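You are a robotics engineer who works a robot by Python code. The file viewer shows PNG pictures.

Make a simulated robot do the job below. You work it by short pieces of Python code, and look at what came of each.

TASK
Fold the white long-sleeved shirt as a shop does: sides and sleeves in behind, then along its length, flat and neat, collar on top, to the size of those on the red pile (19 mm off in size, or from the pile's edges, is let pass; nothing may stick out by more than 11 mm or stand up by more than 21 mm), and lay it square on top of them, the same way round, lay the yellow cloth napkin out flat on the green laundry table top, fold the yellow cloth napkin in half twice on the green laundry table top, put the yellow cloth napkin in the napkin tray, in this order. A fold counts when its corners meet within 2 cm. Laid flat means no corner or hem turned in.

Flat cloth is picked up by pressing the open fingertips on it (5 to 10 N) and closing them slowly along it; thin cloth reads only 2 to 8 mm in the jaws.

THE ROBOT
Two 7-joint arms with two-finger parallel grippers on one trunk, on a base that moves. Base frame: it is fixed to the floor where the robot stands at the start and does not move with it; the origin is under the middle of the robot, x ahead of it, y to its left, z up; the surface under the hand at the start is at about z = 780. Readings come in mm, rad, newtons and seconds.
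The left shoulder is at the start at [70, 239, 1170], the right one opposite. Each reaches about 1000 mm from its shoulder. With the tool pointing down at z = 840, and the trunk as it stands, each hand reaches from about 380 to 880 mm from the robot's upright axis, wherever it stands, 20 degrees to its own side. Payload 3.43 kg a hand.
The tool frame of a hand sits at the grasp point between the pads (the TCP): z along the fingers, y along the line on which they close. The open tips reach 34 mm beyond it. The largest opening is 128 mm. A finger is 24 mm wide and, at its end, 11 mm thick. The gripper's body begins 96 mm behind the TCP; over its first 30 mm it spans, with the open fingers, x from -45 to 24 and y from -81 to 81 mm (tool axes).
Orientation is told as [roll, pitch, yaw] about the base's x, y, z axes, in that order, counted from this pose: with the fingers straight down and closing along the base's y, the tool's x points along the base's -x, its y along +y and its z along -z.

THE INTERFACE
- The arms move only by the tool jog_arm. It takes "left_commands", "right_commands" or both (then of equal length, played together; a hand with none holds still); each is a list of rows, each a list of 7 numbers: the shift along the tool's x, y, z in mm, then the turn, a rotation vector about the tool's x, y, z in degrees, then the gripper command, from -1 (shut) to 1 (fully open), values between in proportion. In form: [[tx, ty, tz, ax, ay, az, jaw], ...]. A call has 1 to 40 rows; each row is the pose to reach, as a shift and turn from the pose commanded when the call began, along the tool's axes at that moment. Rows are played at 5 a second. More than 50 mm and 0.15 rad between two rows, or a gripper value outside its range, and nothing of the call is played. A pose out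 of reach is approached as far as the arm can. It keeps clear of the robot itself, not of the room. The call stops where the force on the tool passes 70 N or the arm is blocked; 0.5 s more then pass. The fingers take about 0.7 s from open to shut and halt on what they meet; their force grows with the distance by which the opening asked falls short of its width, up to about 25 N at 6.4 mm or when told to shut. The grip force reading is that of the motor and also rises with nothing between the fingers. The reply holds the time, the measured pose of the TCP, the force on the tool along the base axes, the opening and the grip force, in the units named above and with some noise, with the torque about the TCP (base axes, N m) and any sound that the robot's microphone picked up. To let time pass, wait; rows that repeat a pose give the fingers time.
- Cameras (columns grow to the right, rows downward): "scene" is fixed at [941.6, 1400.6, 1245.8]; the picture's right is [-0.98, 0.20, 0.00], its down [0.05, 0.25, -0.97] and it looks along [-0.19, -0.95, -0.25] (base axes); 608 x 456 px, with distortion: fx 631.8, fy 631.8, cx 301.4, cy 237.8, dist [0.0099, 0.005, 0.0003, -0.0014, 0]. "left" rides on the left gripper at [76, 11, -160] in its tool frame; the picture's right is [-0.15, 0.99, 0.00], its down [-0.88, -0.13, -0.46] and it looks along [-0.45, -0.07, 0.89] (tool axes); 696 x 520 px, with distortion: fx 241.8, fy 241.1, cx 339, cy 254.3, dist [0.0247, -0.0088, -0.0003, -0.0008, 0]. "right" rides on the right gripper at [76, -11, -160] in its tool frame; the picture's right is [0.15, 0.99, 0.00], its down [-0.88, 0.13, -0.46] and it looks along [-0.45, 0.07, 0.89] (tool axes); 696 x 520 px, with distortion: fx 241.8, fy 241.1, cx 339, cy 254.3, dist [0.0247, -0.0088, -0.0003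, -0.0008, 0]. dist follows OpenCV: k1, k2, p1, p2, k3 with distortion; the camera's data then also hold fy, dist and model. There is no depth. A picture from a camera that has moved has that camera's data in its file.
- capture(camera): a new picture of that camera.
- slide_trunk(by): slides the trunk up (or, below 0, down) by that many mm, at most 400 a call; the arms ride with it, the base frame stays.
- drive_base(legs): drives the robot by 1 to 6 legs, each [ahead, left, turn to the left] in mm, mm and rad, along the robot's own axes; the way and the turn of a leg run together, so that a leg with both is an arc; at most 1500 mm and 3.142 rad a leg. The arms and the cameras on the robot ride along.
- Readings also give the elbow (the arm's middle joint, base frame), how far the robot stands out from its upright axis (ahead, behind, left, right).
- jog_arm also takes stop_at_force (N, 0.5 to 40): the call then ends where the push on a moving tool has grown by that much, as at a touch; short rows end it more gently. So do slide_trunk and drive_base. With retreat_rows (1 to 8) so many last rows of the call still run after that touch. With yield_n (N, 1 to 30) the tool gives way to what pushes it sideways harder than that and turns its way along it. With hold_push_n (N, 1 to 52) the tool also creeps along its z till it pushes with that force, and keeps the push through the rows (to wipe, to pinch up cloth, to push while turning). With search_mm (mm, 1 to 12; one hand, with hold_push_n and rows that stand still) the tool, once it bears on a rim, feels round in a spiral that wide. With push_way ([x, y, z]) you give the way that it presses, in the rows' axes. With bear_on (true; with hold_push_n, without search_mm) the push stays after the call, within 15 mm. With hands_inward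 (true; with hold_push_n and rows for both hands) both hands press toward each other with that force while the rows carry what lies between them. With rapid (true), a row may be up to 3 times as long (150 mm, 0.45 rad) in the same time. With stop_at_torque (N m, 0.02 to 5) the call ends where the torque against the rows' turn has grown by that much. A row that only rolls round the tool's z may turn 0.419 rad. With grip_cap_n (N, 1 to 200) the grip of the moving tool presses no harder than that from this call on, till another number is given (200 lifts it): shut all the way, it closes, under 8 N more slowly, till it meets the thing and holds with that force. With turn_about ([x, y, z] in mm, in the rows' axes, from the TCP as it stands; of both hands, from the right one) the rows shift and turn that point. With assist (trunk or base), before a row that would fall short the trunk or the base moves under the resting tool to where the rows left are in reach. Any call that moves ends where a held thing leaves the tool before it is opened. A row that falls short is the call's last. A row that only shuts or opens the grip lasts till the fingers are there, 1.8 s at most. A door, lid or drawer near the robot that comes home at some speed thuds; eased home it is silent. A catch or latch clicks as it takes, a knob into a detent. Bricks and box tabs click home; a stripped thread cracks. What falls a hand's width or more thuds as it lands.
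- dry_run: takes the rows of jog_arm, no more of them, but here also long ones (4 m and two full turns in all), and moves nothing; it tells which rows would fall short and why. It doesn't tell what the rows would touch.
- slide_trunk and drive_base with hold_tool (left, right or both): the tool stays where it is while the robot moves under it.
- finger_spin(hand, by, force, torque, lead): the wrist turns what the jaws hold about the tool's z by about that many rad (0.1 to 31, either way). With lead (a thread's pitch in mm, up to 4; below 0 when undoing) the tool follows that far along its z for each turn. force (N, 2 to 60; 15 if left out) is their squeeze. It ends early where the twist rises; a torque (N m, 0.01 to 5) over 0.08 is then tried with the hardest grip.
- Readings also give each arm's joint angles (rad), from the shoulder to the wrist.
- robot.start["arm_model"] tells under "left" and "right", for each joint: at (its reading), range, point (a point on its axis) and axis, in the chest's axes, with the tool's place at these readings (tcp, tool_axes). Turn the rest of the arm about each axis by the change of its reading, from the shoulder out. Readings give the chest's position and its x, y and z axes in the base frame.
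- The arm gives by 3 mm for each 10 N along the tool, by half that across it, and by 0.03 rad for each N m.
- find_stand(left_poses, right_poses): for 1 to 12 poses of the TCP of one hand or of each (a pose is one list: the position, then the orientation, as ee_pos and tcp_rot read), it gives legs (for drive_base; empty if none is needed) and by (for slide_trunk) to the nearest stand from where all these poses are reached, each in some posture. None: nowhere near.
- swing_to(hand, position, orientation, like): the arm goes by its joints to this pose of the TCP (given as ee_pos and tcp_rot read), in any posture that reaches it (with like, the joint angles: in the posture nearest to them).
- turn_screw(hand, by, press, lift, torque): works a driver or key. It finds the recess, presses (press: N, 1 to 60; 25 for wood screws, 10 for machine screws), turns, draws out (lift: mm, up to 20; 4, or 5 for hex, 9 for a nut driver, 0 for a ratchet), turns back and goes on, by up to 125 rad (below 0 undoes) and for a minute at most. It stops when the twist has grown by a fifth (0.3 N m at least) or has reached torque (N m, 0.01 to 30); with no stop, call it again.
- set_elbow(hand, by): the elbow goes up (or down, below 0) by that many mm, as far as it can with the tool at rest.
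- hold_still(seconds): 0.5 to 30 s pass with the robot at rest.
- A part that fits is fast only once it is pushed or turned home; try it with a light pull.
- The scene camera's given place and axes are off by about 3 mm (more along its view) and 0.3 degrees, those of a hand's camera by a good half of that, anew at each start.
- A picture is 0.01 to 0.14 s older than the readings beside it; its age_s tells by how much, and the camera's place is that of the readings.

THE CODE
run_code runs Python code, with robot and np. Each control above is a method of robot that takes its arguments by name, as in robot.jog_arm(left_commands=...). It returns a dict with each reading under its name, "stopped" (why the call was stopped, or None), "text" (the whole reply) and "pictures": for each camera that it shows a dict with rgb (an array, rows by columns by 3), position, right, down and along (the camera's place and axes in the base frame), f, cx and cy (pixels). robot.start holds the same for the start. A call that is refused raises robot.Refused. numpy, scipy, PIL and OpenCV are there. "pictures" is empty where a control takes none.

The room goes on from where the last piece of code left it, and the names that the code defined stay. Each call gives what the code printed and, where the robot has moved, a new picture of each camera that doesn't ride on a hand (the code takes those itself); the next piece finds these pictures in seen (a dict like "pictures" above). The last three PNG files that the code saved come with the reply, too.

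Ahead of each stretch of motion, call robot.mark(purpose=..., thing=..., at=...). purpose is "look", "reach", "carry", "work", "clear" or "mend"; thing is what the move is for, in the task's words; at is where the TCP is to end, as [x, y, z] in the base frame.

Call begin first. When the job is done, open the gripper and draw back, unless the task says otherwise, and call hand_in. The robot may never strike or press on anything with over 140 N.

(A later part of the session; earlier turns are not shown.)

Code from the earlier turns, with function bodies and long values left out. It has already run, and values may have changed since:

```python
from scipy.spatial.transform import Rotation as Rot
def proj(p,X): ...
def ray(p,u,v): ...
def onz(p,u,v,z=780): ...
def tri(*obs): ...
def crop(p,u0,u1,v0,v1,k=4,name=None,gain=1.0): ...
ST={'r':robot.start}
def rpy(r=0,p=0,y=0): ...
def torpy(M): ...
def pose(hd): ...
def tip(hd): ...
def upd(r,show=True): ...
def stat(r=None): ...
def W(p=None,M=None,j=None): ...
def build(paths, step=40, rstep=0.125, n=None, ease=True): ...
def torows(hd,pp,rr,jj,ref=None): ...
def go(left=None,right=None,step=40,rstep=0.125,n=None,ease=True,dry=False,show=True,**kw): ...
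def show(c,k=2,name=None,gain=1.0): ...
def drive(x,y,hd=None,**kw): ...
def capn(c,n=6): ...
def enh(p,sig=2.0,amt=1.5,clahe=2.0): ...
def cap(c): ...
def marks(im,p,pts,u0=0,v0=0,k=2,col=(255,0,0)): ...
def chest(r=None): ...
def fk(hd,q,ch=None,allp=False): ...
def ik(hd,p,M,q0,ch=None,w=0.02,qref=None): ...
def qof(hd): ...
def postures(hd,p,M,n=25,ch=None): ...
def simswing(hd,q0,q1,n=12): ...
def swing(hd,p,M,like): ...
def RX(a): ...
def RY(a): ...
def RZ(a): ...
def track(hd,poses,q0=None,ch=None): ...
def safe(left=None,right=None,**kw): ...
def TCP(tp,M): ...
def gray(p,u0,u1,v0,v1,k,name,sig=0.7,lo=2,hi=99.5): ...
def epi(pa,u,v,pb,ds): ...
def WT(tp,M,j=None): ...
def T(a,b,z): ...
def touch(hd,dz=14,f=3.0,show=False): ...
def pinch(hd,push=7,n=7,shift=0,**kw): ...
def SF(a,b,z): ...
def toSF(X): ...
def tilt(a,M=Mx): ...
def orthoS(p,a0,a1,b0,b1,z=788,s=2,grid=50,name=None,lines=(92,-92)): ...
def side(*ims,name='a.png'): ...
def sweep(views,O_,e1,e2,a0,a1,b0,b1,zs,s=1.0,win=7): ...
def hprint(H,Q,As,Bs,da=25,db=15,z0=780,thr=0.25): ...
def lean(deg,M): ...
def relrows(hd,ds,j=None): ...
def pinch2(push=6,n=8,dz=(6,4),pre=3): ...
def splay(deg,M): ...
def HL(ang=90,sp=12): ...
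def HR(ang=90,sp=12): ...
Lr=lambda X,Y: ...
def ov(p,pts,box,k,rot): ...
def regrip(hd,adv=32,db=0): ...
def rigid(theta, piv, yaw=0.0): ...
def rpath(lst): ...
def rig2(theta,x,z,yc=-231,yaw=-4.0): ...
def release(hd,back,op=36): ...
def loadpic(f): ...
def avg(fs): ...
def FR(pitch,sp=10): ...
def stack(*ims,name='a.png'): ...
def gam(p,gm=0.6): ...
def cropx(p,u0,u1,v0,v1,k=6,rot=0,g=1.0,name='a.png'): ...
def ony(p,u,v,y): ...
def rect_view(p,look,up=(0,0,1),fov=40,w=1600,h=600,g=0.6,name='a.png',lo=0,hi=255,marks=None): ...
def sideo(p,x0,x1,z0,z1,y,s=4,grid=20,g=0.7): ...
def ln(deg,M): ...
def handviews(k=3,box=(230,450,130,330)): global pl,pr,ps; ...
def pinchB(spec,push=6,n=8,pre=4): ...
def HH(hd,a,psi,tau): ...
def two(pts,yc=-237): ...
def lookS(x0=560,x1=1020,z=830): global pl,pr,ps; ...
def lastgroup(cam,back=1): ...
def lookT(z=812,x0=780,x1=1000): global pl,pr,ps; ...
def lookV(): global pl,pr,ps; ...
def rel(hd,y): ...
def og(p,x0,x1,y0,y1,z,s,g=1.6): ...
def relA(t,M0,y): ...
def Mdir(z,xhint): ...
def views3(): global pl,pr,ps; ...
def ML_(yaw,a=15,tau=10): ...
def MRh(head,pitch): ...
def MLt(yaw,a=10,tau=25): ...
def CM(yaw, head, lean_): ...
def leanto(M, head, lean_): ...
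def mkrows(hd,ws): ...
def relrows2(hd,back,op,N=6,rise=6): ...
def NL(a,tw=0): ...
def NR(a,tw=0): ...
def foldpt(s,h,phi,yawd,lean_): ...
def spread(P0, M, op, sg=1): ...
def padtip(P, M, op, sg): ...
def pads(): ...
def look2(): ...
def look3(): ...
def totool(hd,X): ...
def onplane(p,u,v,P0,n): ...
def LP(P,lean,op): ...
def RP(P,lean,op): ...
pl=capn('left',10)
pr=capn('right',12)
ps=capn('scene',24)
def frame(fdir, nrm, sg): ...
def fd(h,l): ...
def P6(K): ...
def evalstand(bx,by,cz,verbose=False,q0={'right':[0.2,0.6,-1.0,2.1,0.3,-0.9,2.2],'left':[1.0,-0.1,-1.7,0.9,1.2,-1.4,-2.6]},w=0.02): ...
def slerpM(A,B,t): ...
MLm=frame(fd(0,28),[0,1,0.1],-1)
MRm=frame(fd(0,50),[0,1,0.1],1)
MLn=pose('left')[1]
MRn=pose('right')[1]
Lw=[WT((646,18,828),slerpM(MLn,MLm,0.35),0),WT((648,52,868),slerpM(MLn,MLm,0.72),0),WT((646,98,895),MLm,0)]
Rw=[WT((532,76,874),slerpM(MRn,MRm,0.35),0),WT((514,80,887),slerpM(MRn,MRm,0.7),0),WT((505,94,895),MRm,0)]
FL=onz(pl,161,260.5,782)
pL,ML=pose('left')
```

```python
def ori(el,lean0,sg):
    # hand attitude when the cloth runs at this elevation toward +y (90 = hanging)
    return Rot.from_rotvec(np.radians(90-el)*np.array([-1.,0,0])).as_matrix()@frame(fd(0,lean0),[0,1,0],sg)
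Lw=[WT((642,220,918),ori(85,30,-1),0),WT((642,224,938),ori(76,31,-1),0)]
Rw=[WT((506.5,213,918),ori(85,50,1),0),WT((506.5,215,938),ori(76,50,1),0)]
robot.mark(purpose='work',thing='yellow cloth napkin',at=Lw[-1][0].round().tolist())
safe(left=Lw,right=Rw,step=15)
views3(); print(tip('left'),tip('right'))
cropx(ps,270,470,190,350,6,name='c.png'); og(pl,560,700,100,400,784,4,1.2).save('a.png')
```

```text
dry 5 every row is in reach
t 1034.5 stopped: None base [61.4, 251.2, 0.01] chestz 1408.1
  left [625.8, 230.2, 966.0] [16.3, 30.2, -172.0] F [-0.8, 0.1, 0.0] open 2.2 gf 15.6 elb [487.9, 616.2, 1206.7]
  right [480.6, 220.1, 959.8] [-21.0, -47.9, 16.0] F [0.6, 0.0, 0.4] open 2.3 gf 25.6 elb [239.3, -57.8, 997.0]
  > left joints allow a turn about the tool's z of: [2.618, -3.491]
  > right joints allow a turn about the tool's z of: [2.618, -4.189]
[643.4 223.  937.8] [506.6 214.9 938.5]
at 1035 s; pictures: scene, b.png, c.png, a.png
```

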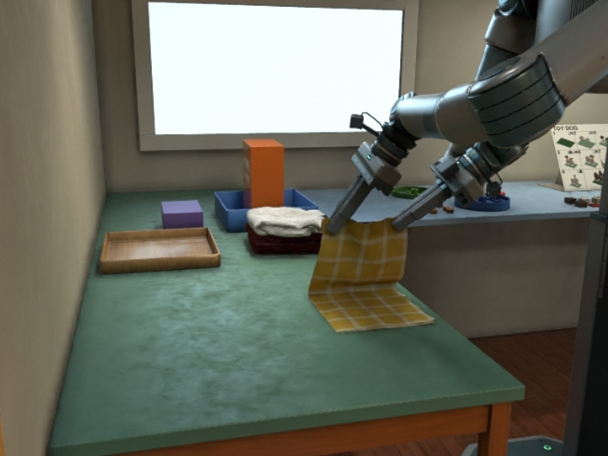

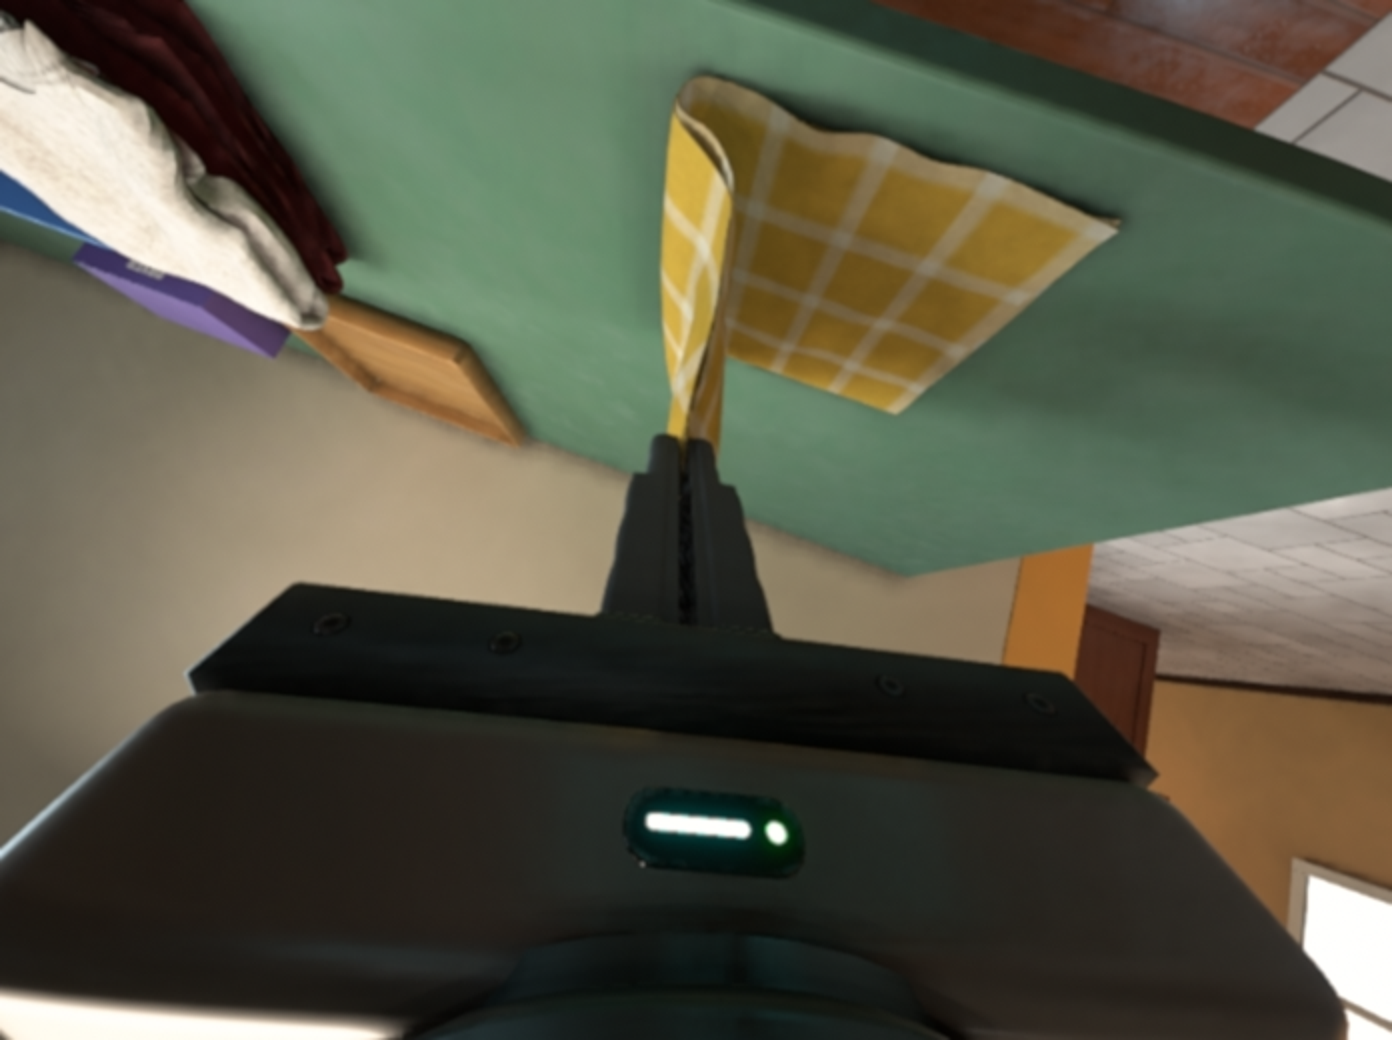

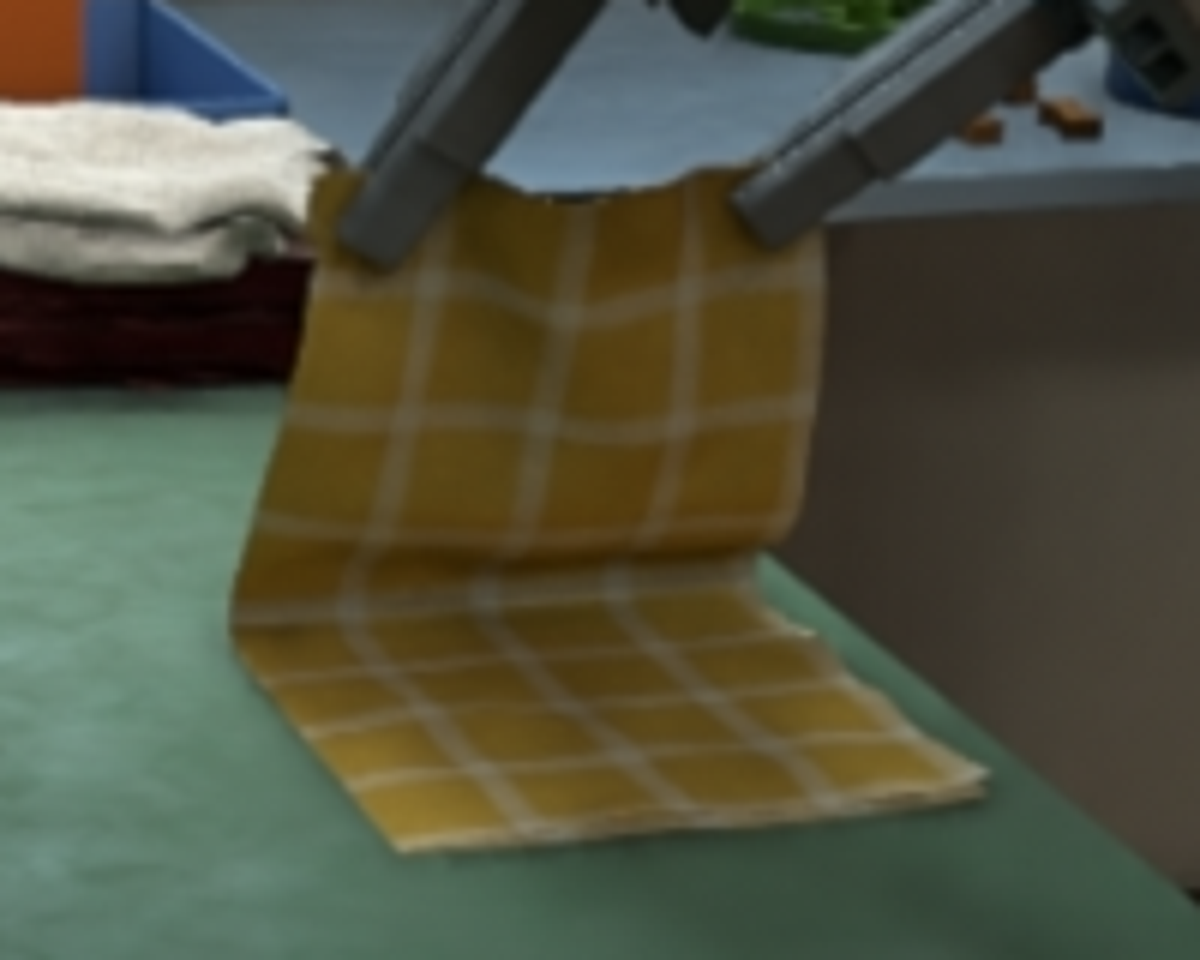

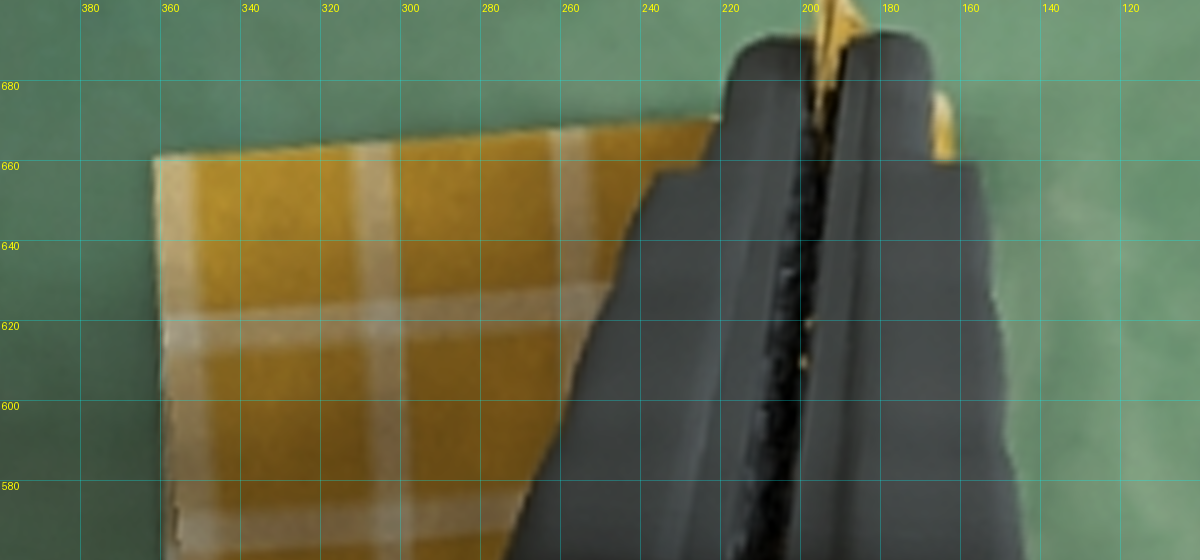

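```python
MLf=frame(fd(-54,51),[0,0,-1],-1); MRf=frame(fd(-28,53),[0,0,-1],1); MLn=pose('left')[1]; MRn=pose('right')[1]
Lw=[WT((641,259,915),slerpM(MLn,MLf,0.3),0),WT((640,292,882),slerpM(MLn,MLf,0.58),0),WT((639,314,847),slerpM(MLn,MLf,0.8),0)]
Rw=[WT((506,251,915),slerpM(MRn,MRf,0.3),0),WT((505,284,882),slerpM(MRn,MRf,0.58),0),WT((504,307,847),slerpM(MRn,MRf,0.8),0)]
r=go(left=Lw+[WT((638,332,799),MLf,0)],right=Rw+[WT((503,326,799),MRf,0)],dry=True)
robot.mark(purpose='work',thing='yellow cloth napkin',at=Lw[-1][0].round().tolist())
safe(left=Lw,right=Rw,step=15)
views3(); print(tip('left'),tip('right'))
cropx(ps,290,470,230,350,6,name='c.png')
```

```text
dry 10 every row is in reach
dry 11 every row is in reach
t 1038.6 stopped: None base [61.4, 251.2, 0.01] chestz 1409.0
  left [621.8, 332.4, 871.8] [45.8, 7.2, -147.5] F [-0.5, -0.2, 0.4] open 2.2 gf 15.8 elb [367.3, 744.4, 1154.5]
  right [479.9, 319.6, 870.1] [-50.9, -10.9, 55.4] F [0.1, 0.1, -0.4] open 2.3 gf 24.8 elb [181.3, 85.5, 988.3]
  > left joints allow a turn about the tool's z of: [3.316, -4.189]
  > right joints allow a turn about the tool's z of: [0.349, -3.491]
[637.4 313.4 848.3] [503.9 308.  849. ]
at 1039 s; pictures: scene, a.png, b.png, c.png
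```

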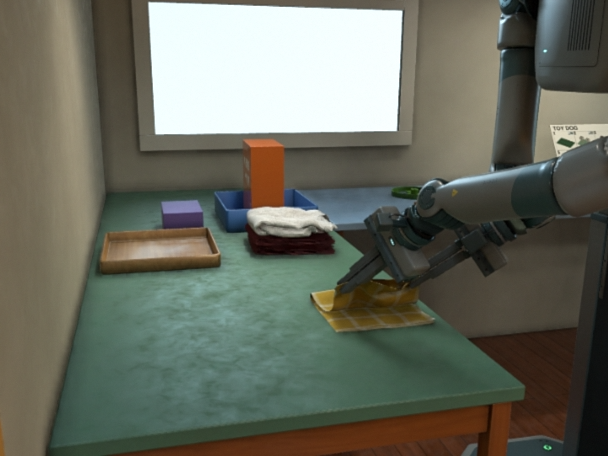

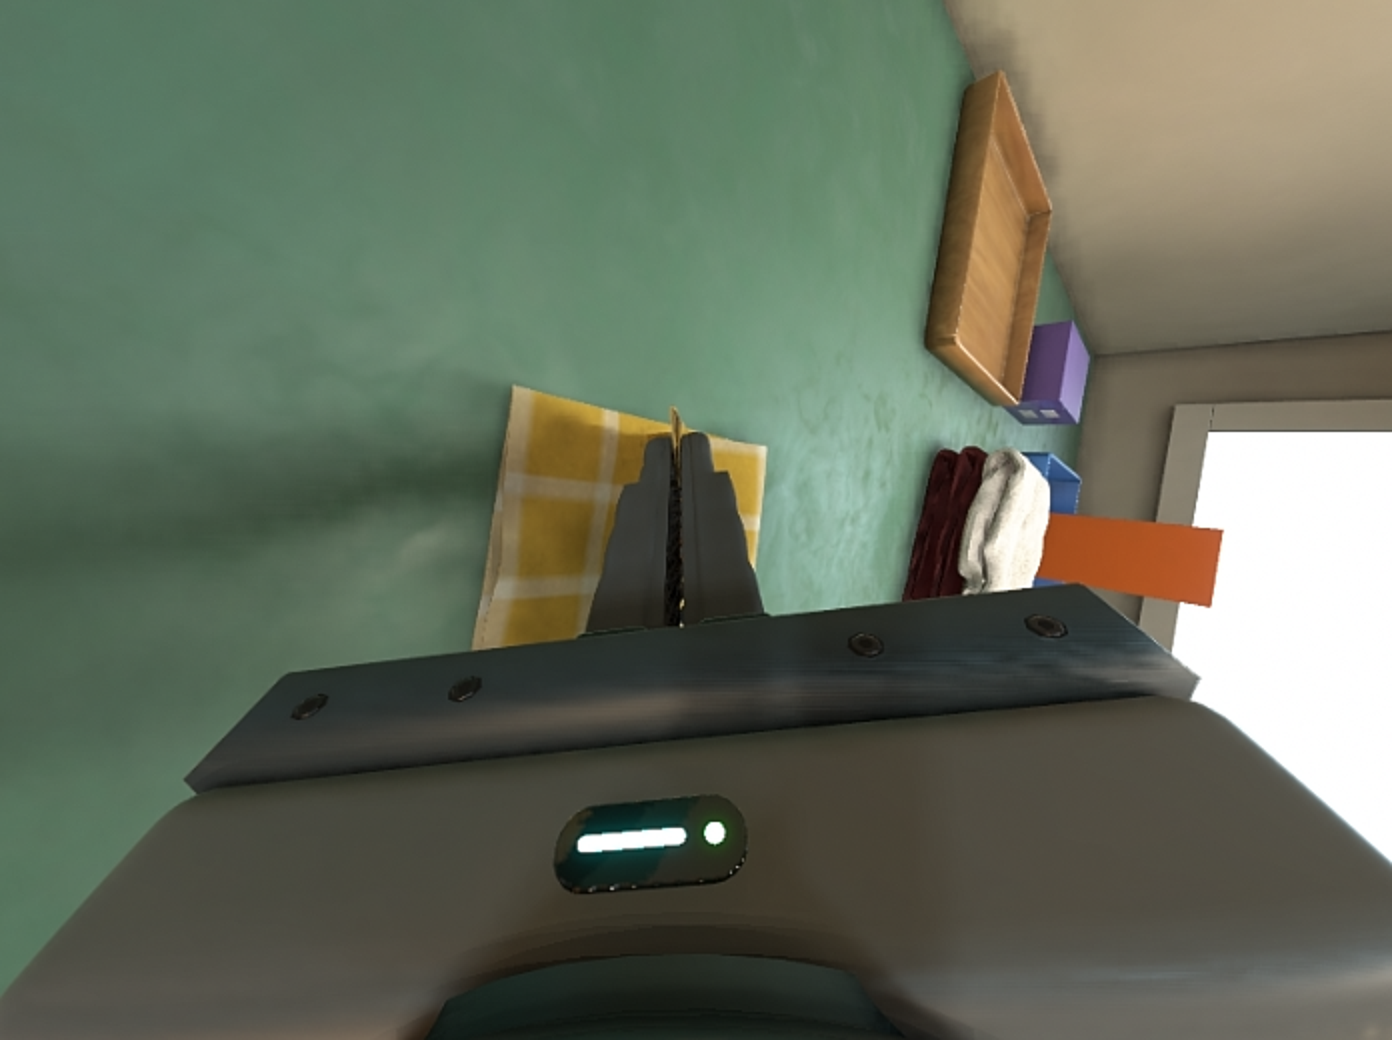

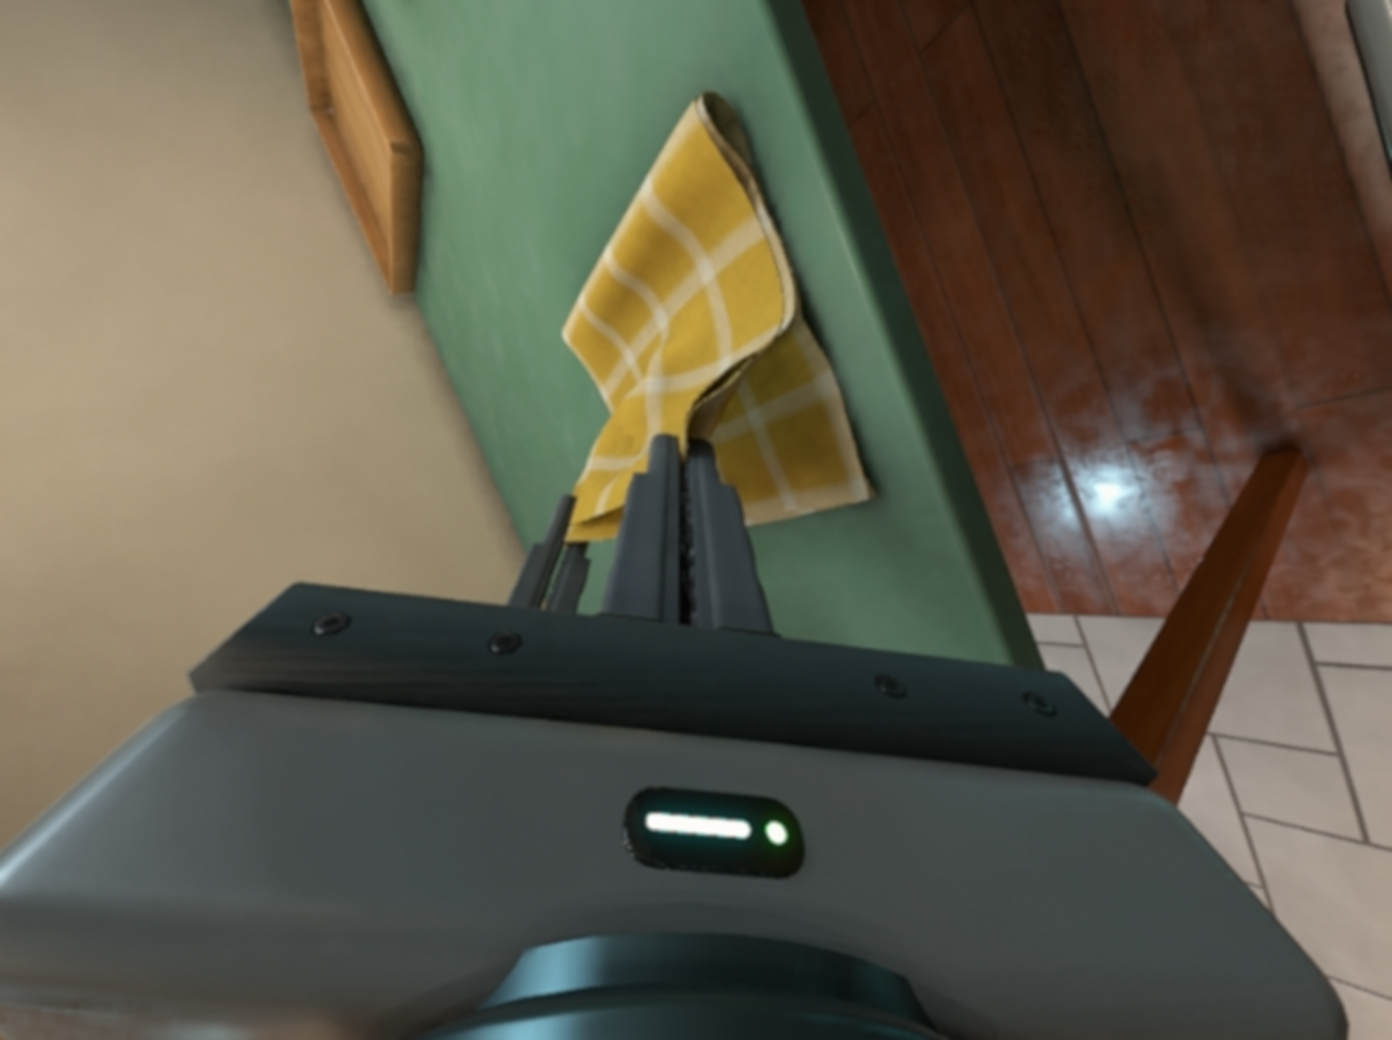

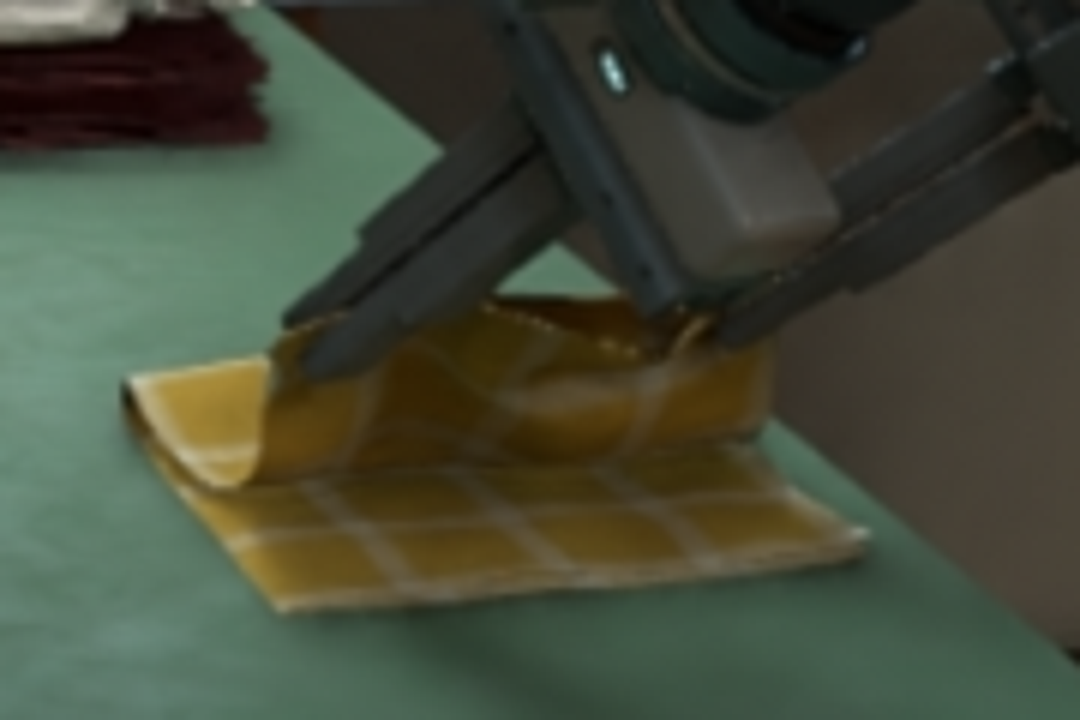

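```python
print('FL',onz(pl,256.5,193,782),'fold far',onz(pl,383.5,223,795),onz(pl,383.5,223,788))
print('A',onz(pr,438,248,783),'fold near',onz(pr,353,46,792), 'fold far(r)',onz(pr,281,167,795))
print('fold far tri',tri((pl,383.5,223),(ps,290+128/6,230+377/6+3)))
og(pr,440,700,120,400,788,3.5,1.2).save('b.png'); cropx(pr,300,450,30,270,5,name='a.png')
```

```text
FL [659.8 360.  782. ] fold far [672.3 179.6 795. ] [674.3 170.4 788. ]
A [464.5 352.2 783. ] fold near [472.7 173.4 792. ] fold far(r) [670.  187.9 795. ]
fold far tri (array([670.3, 184.9, 797.1]), [array([-1.2,  0.7]), array([-0.6, -0.6])])
at 1039 s; pictures: b.png, a.png
```

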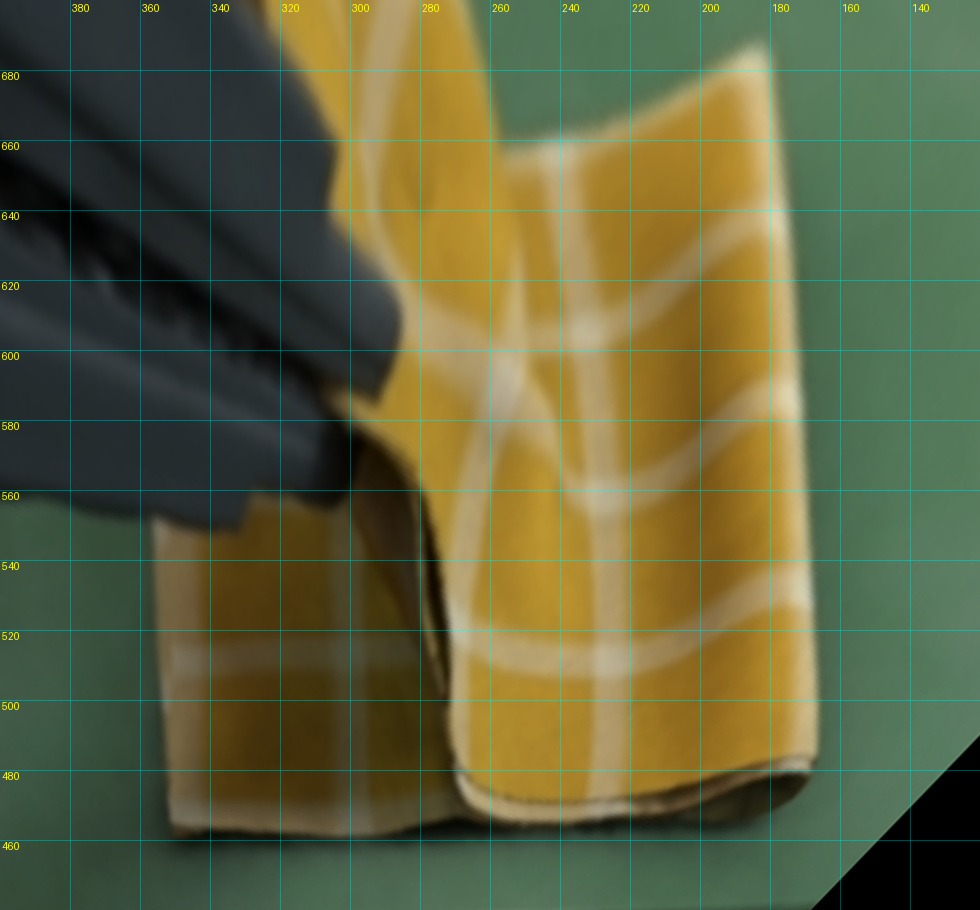

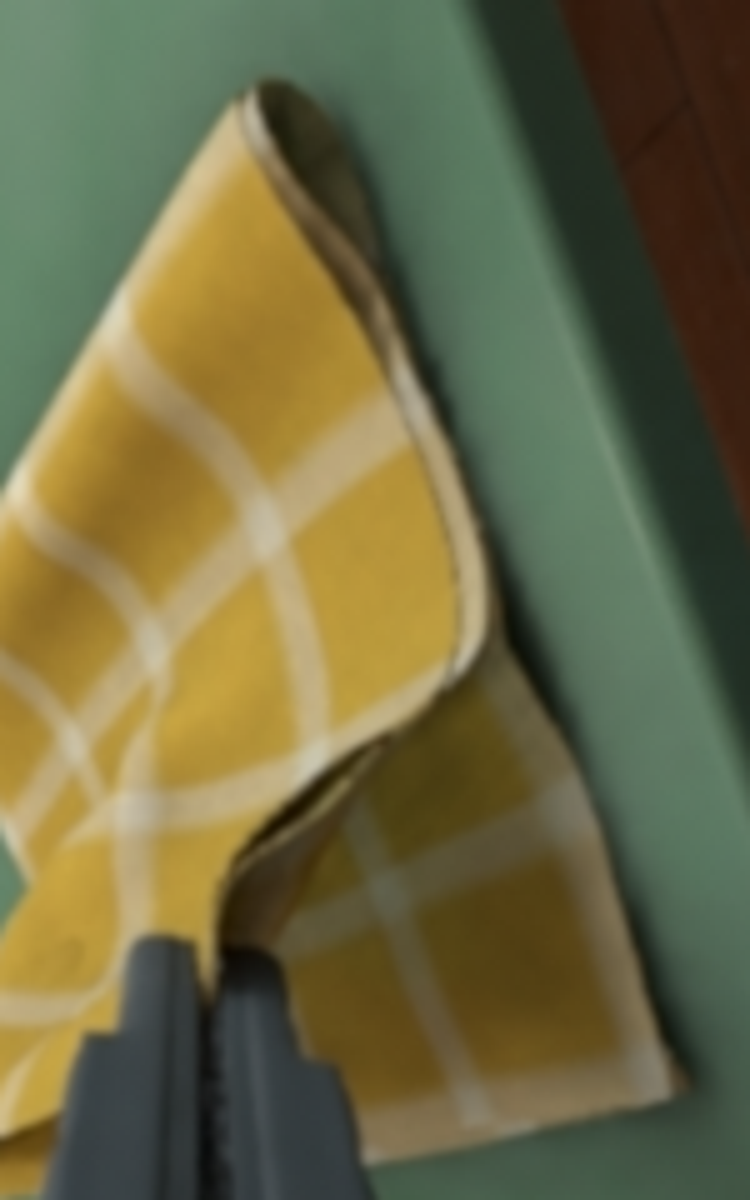

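```python
MLa_=slerpM(MLn,MLf,0.4); MRa_=slerpM(MRn,MRf,0.4)
Lw=[WT((639,283,876),slerpM(MLn,MLf,0.6),0),WT((641,248,904),MLa_,0)]
Rw=[WT((505,276,876),slerpM(MRn,MRf,0.6),0),WT((506,239,904),MRa_,0)]
robot.mark(purpose='mend',thing='yellow cloth napkin',at=Lw[-1][0].round().tolist())
safe(left=Lw,right=Rw,step=15)
views3(); print(tip('left'),tip('right'))
cropx(ps,290,470,210,350,6,name='c.png'); cropx(pr,250,520,0,270,4,name='b.png'); cropx(pl,200,450,130,330,5,name='a.png')
```

```text
dry 8 every row is in reach
t 1040.8 stopped: None base [61.4, 251.2, 0.01] chestz 1408.5
  left [625.0, 261.0, 930.1] [32.5, 19.7, -158.2] F [-1.0, -0.2, 0.0] open 2.2 gf 15.5 elb [440.1, 677.3, 1174.1]
  right [483.3, 244.4, 922.5] [-41.0, -31.3, 41.0] F [0.7, -0.8, 0.6] open 2.3 gf 25.0 elb [145.9, 21.5, 982.9]
  > left joints allow a turn about the tool's z of: [2.793, -3.84]
  > right joints allow a turn about the tool's z of: [1.222, -3.665]
[640.8 247.6 903.1] [508.  236.3 900.6]
at 1041 s; pictures: scene, c.png, b.png, a.png
```

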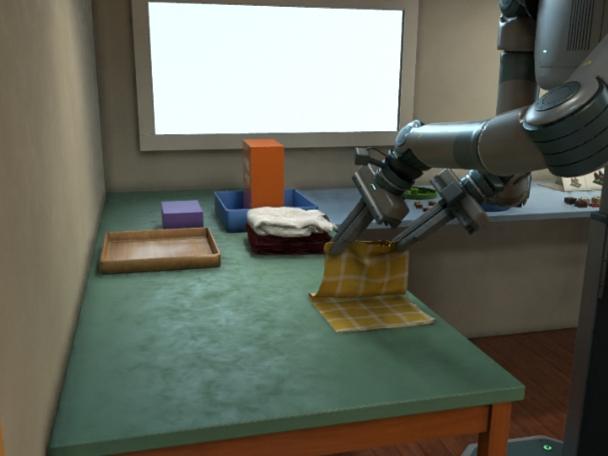

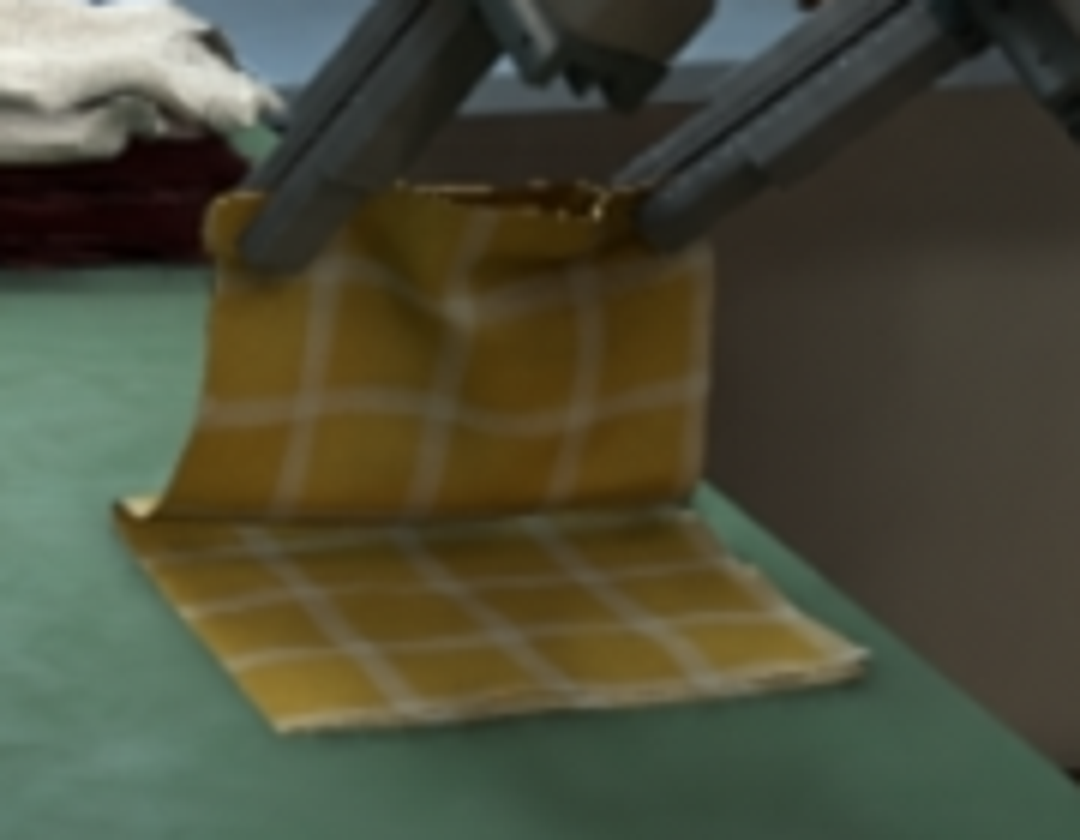

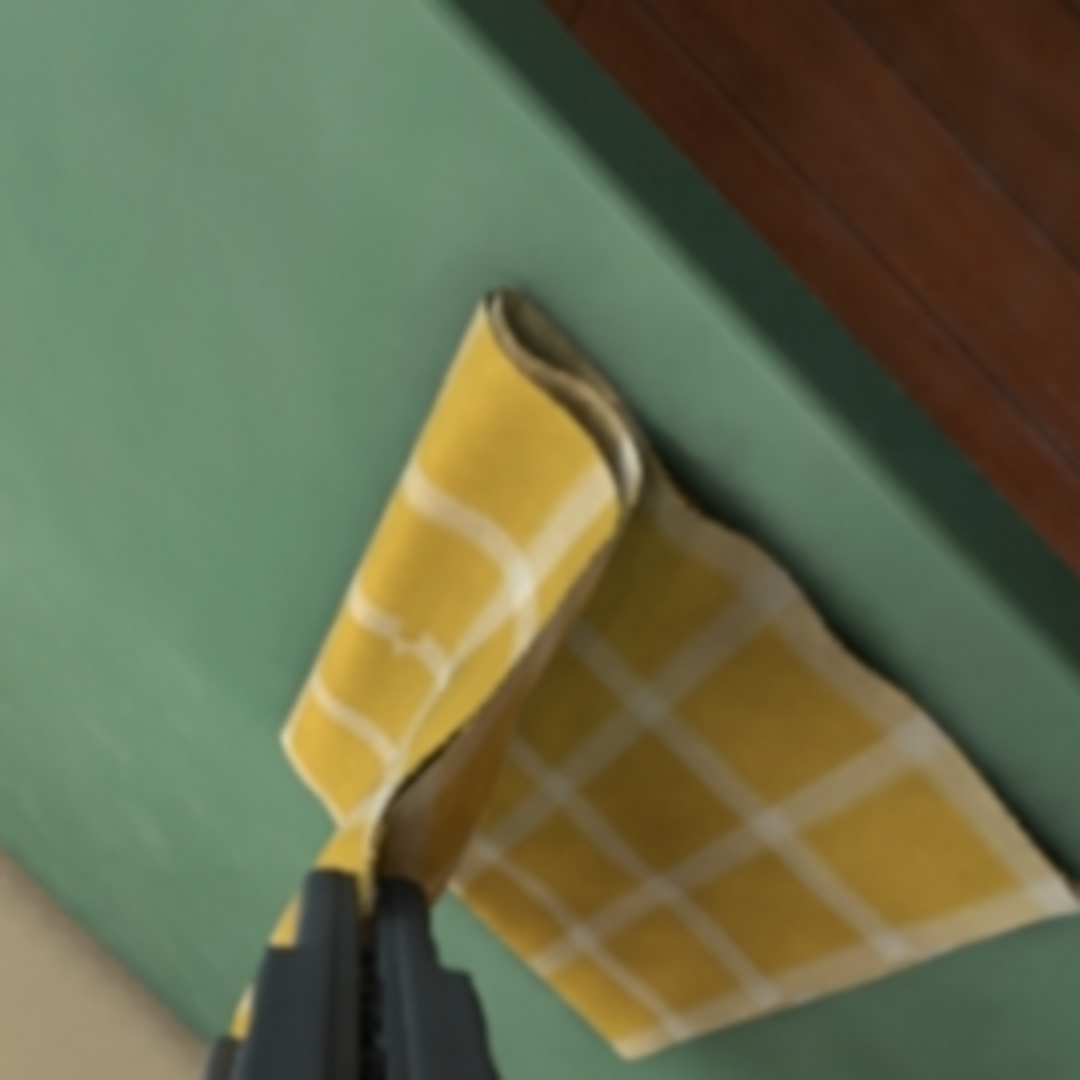

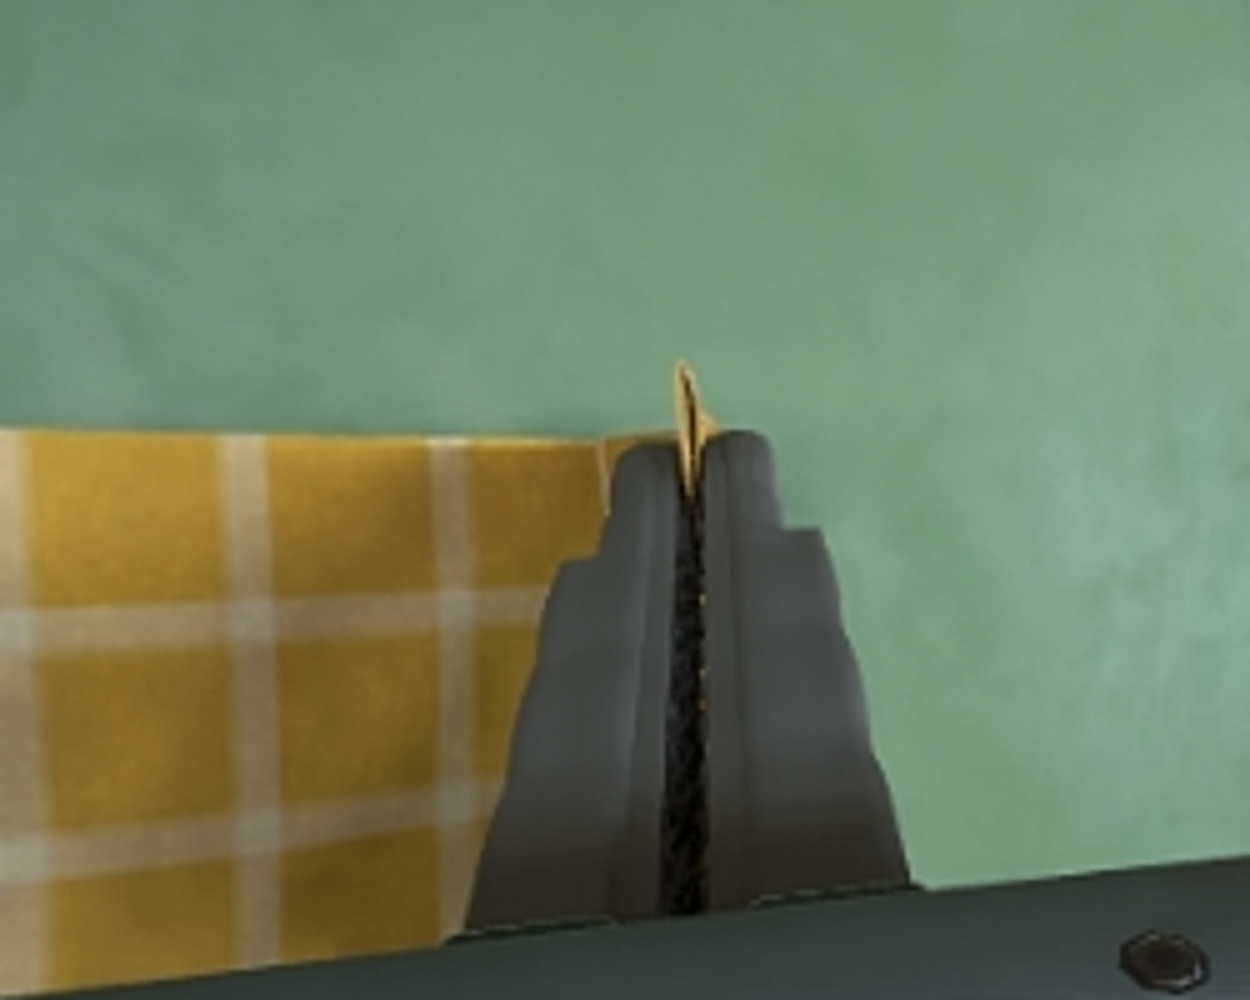

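```python
views3()
stat(ST['r']) if False else None
```

```text
at 1041 s; pictures: a.png, b.png
```

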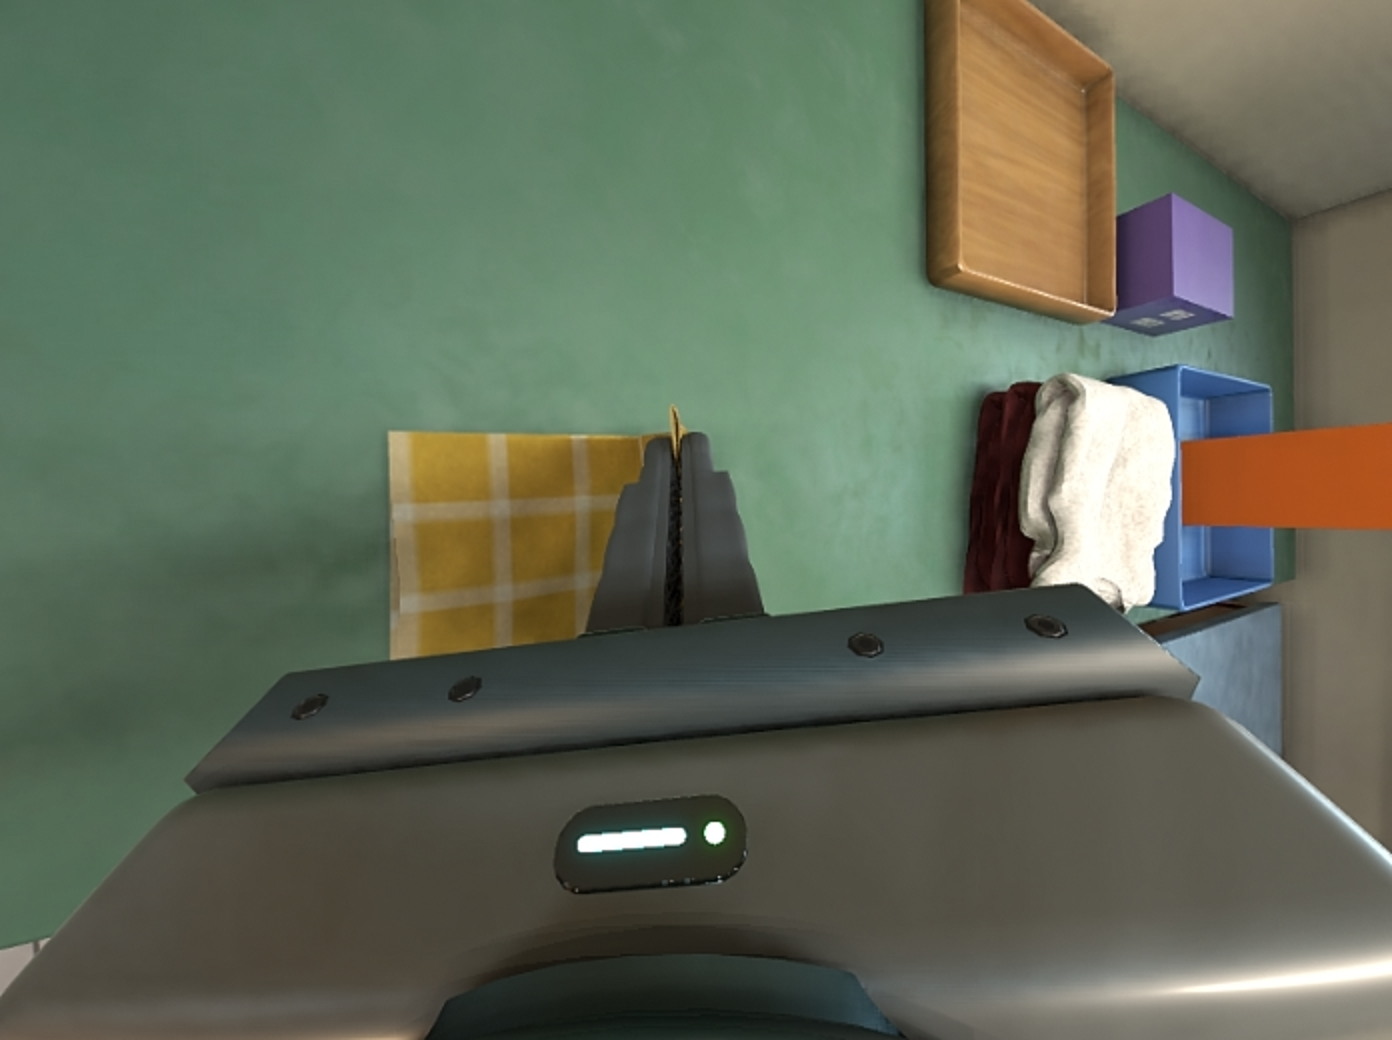

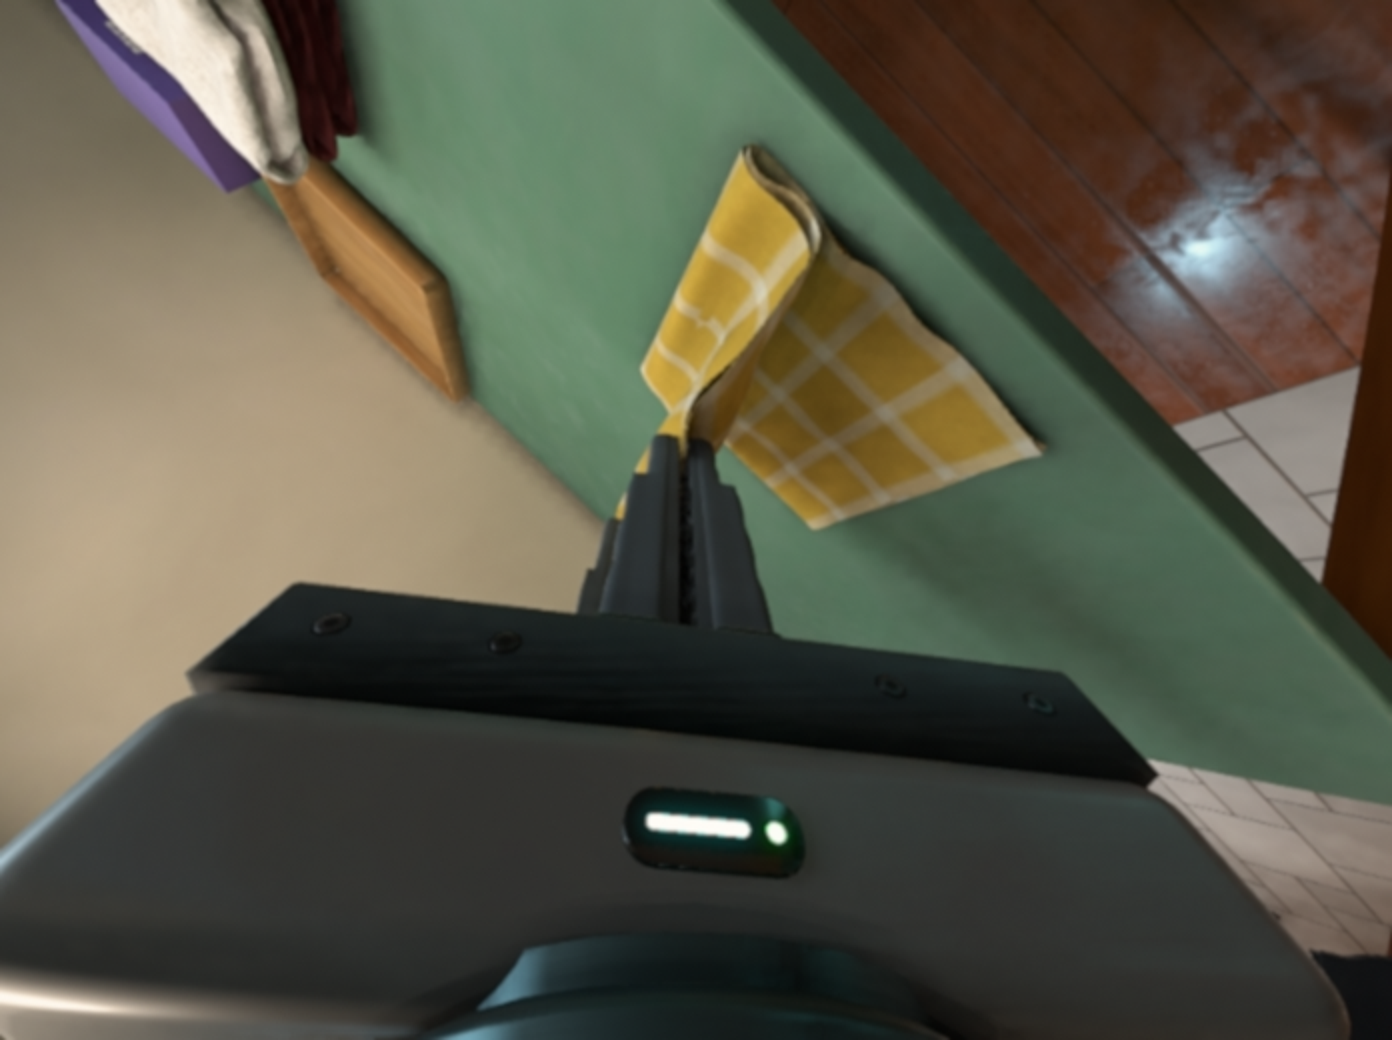

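```python
cropx(pr,310,470,55,235,7,name='a.png')
print([np.round(proj(ps,X),1) for X in ([660,360,782],[464,352,782],[470,150,782],[660,160,782],[640,247,903])])
cropx(ps,340,500,200,330,8,name='b.png')
for uv in [(375,72),(378,73),(321,184),(521,224),(407,263)]:
    print(uv,[onz(pr,*uv,z) for z in (782,788,794)])
print(pr['position'],pl['position'])
```

```text
[array([336.8, 334.5]), array([435.4, 324.8]), array([395.9, 290.3]), array([312.9, 297.7]), array([332.9, 253.7])]
(375, 72) [array([474.5, 161.7, 782. ]), array([470.1, 163.7, 788. ]), array([465.7, 165.7, 794. ])]
(378, 73) [array([473. , 164.5, 782. ]), array([468.7, 166.4, 788. ]), array([464.3, 168.3, 794. ])]
(321, 184) [array([671.7, 167.8, 782. ]), array([661.7, 169.6, 788. ]), array([651.7, 171.4, 794. ])]
(521, 224) [array([466.7, 352.1, 782. ]), array([462.5, 348.7, 788. ]), array([458.3, 345.3, 794. ])]
(407, 263) [array([651.2, 358.1, 782. ]), array([641.8, 354.5, 788. ]), array([632.3, 350.9, 794. ])]
[320.5 231.8 992.4] [ 618.6  339.5 1089.3]
at 1041 s; pictures: a.png, b.png
```

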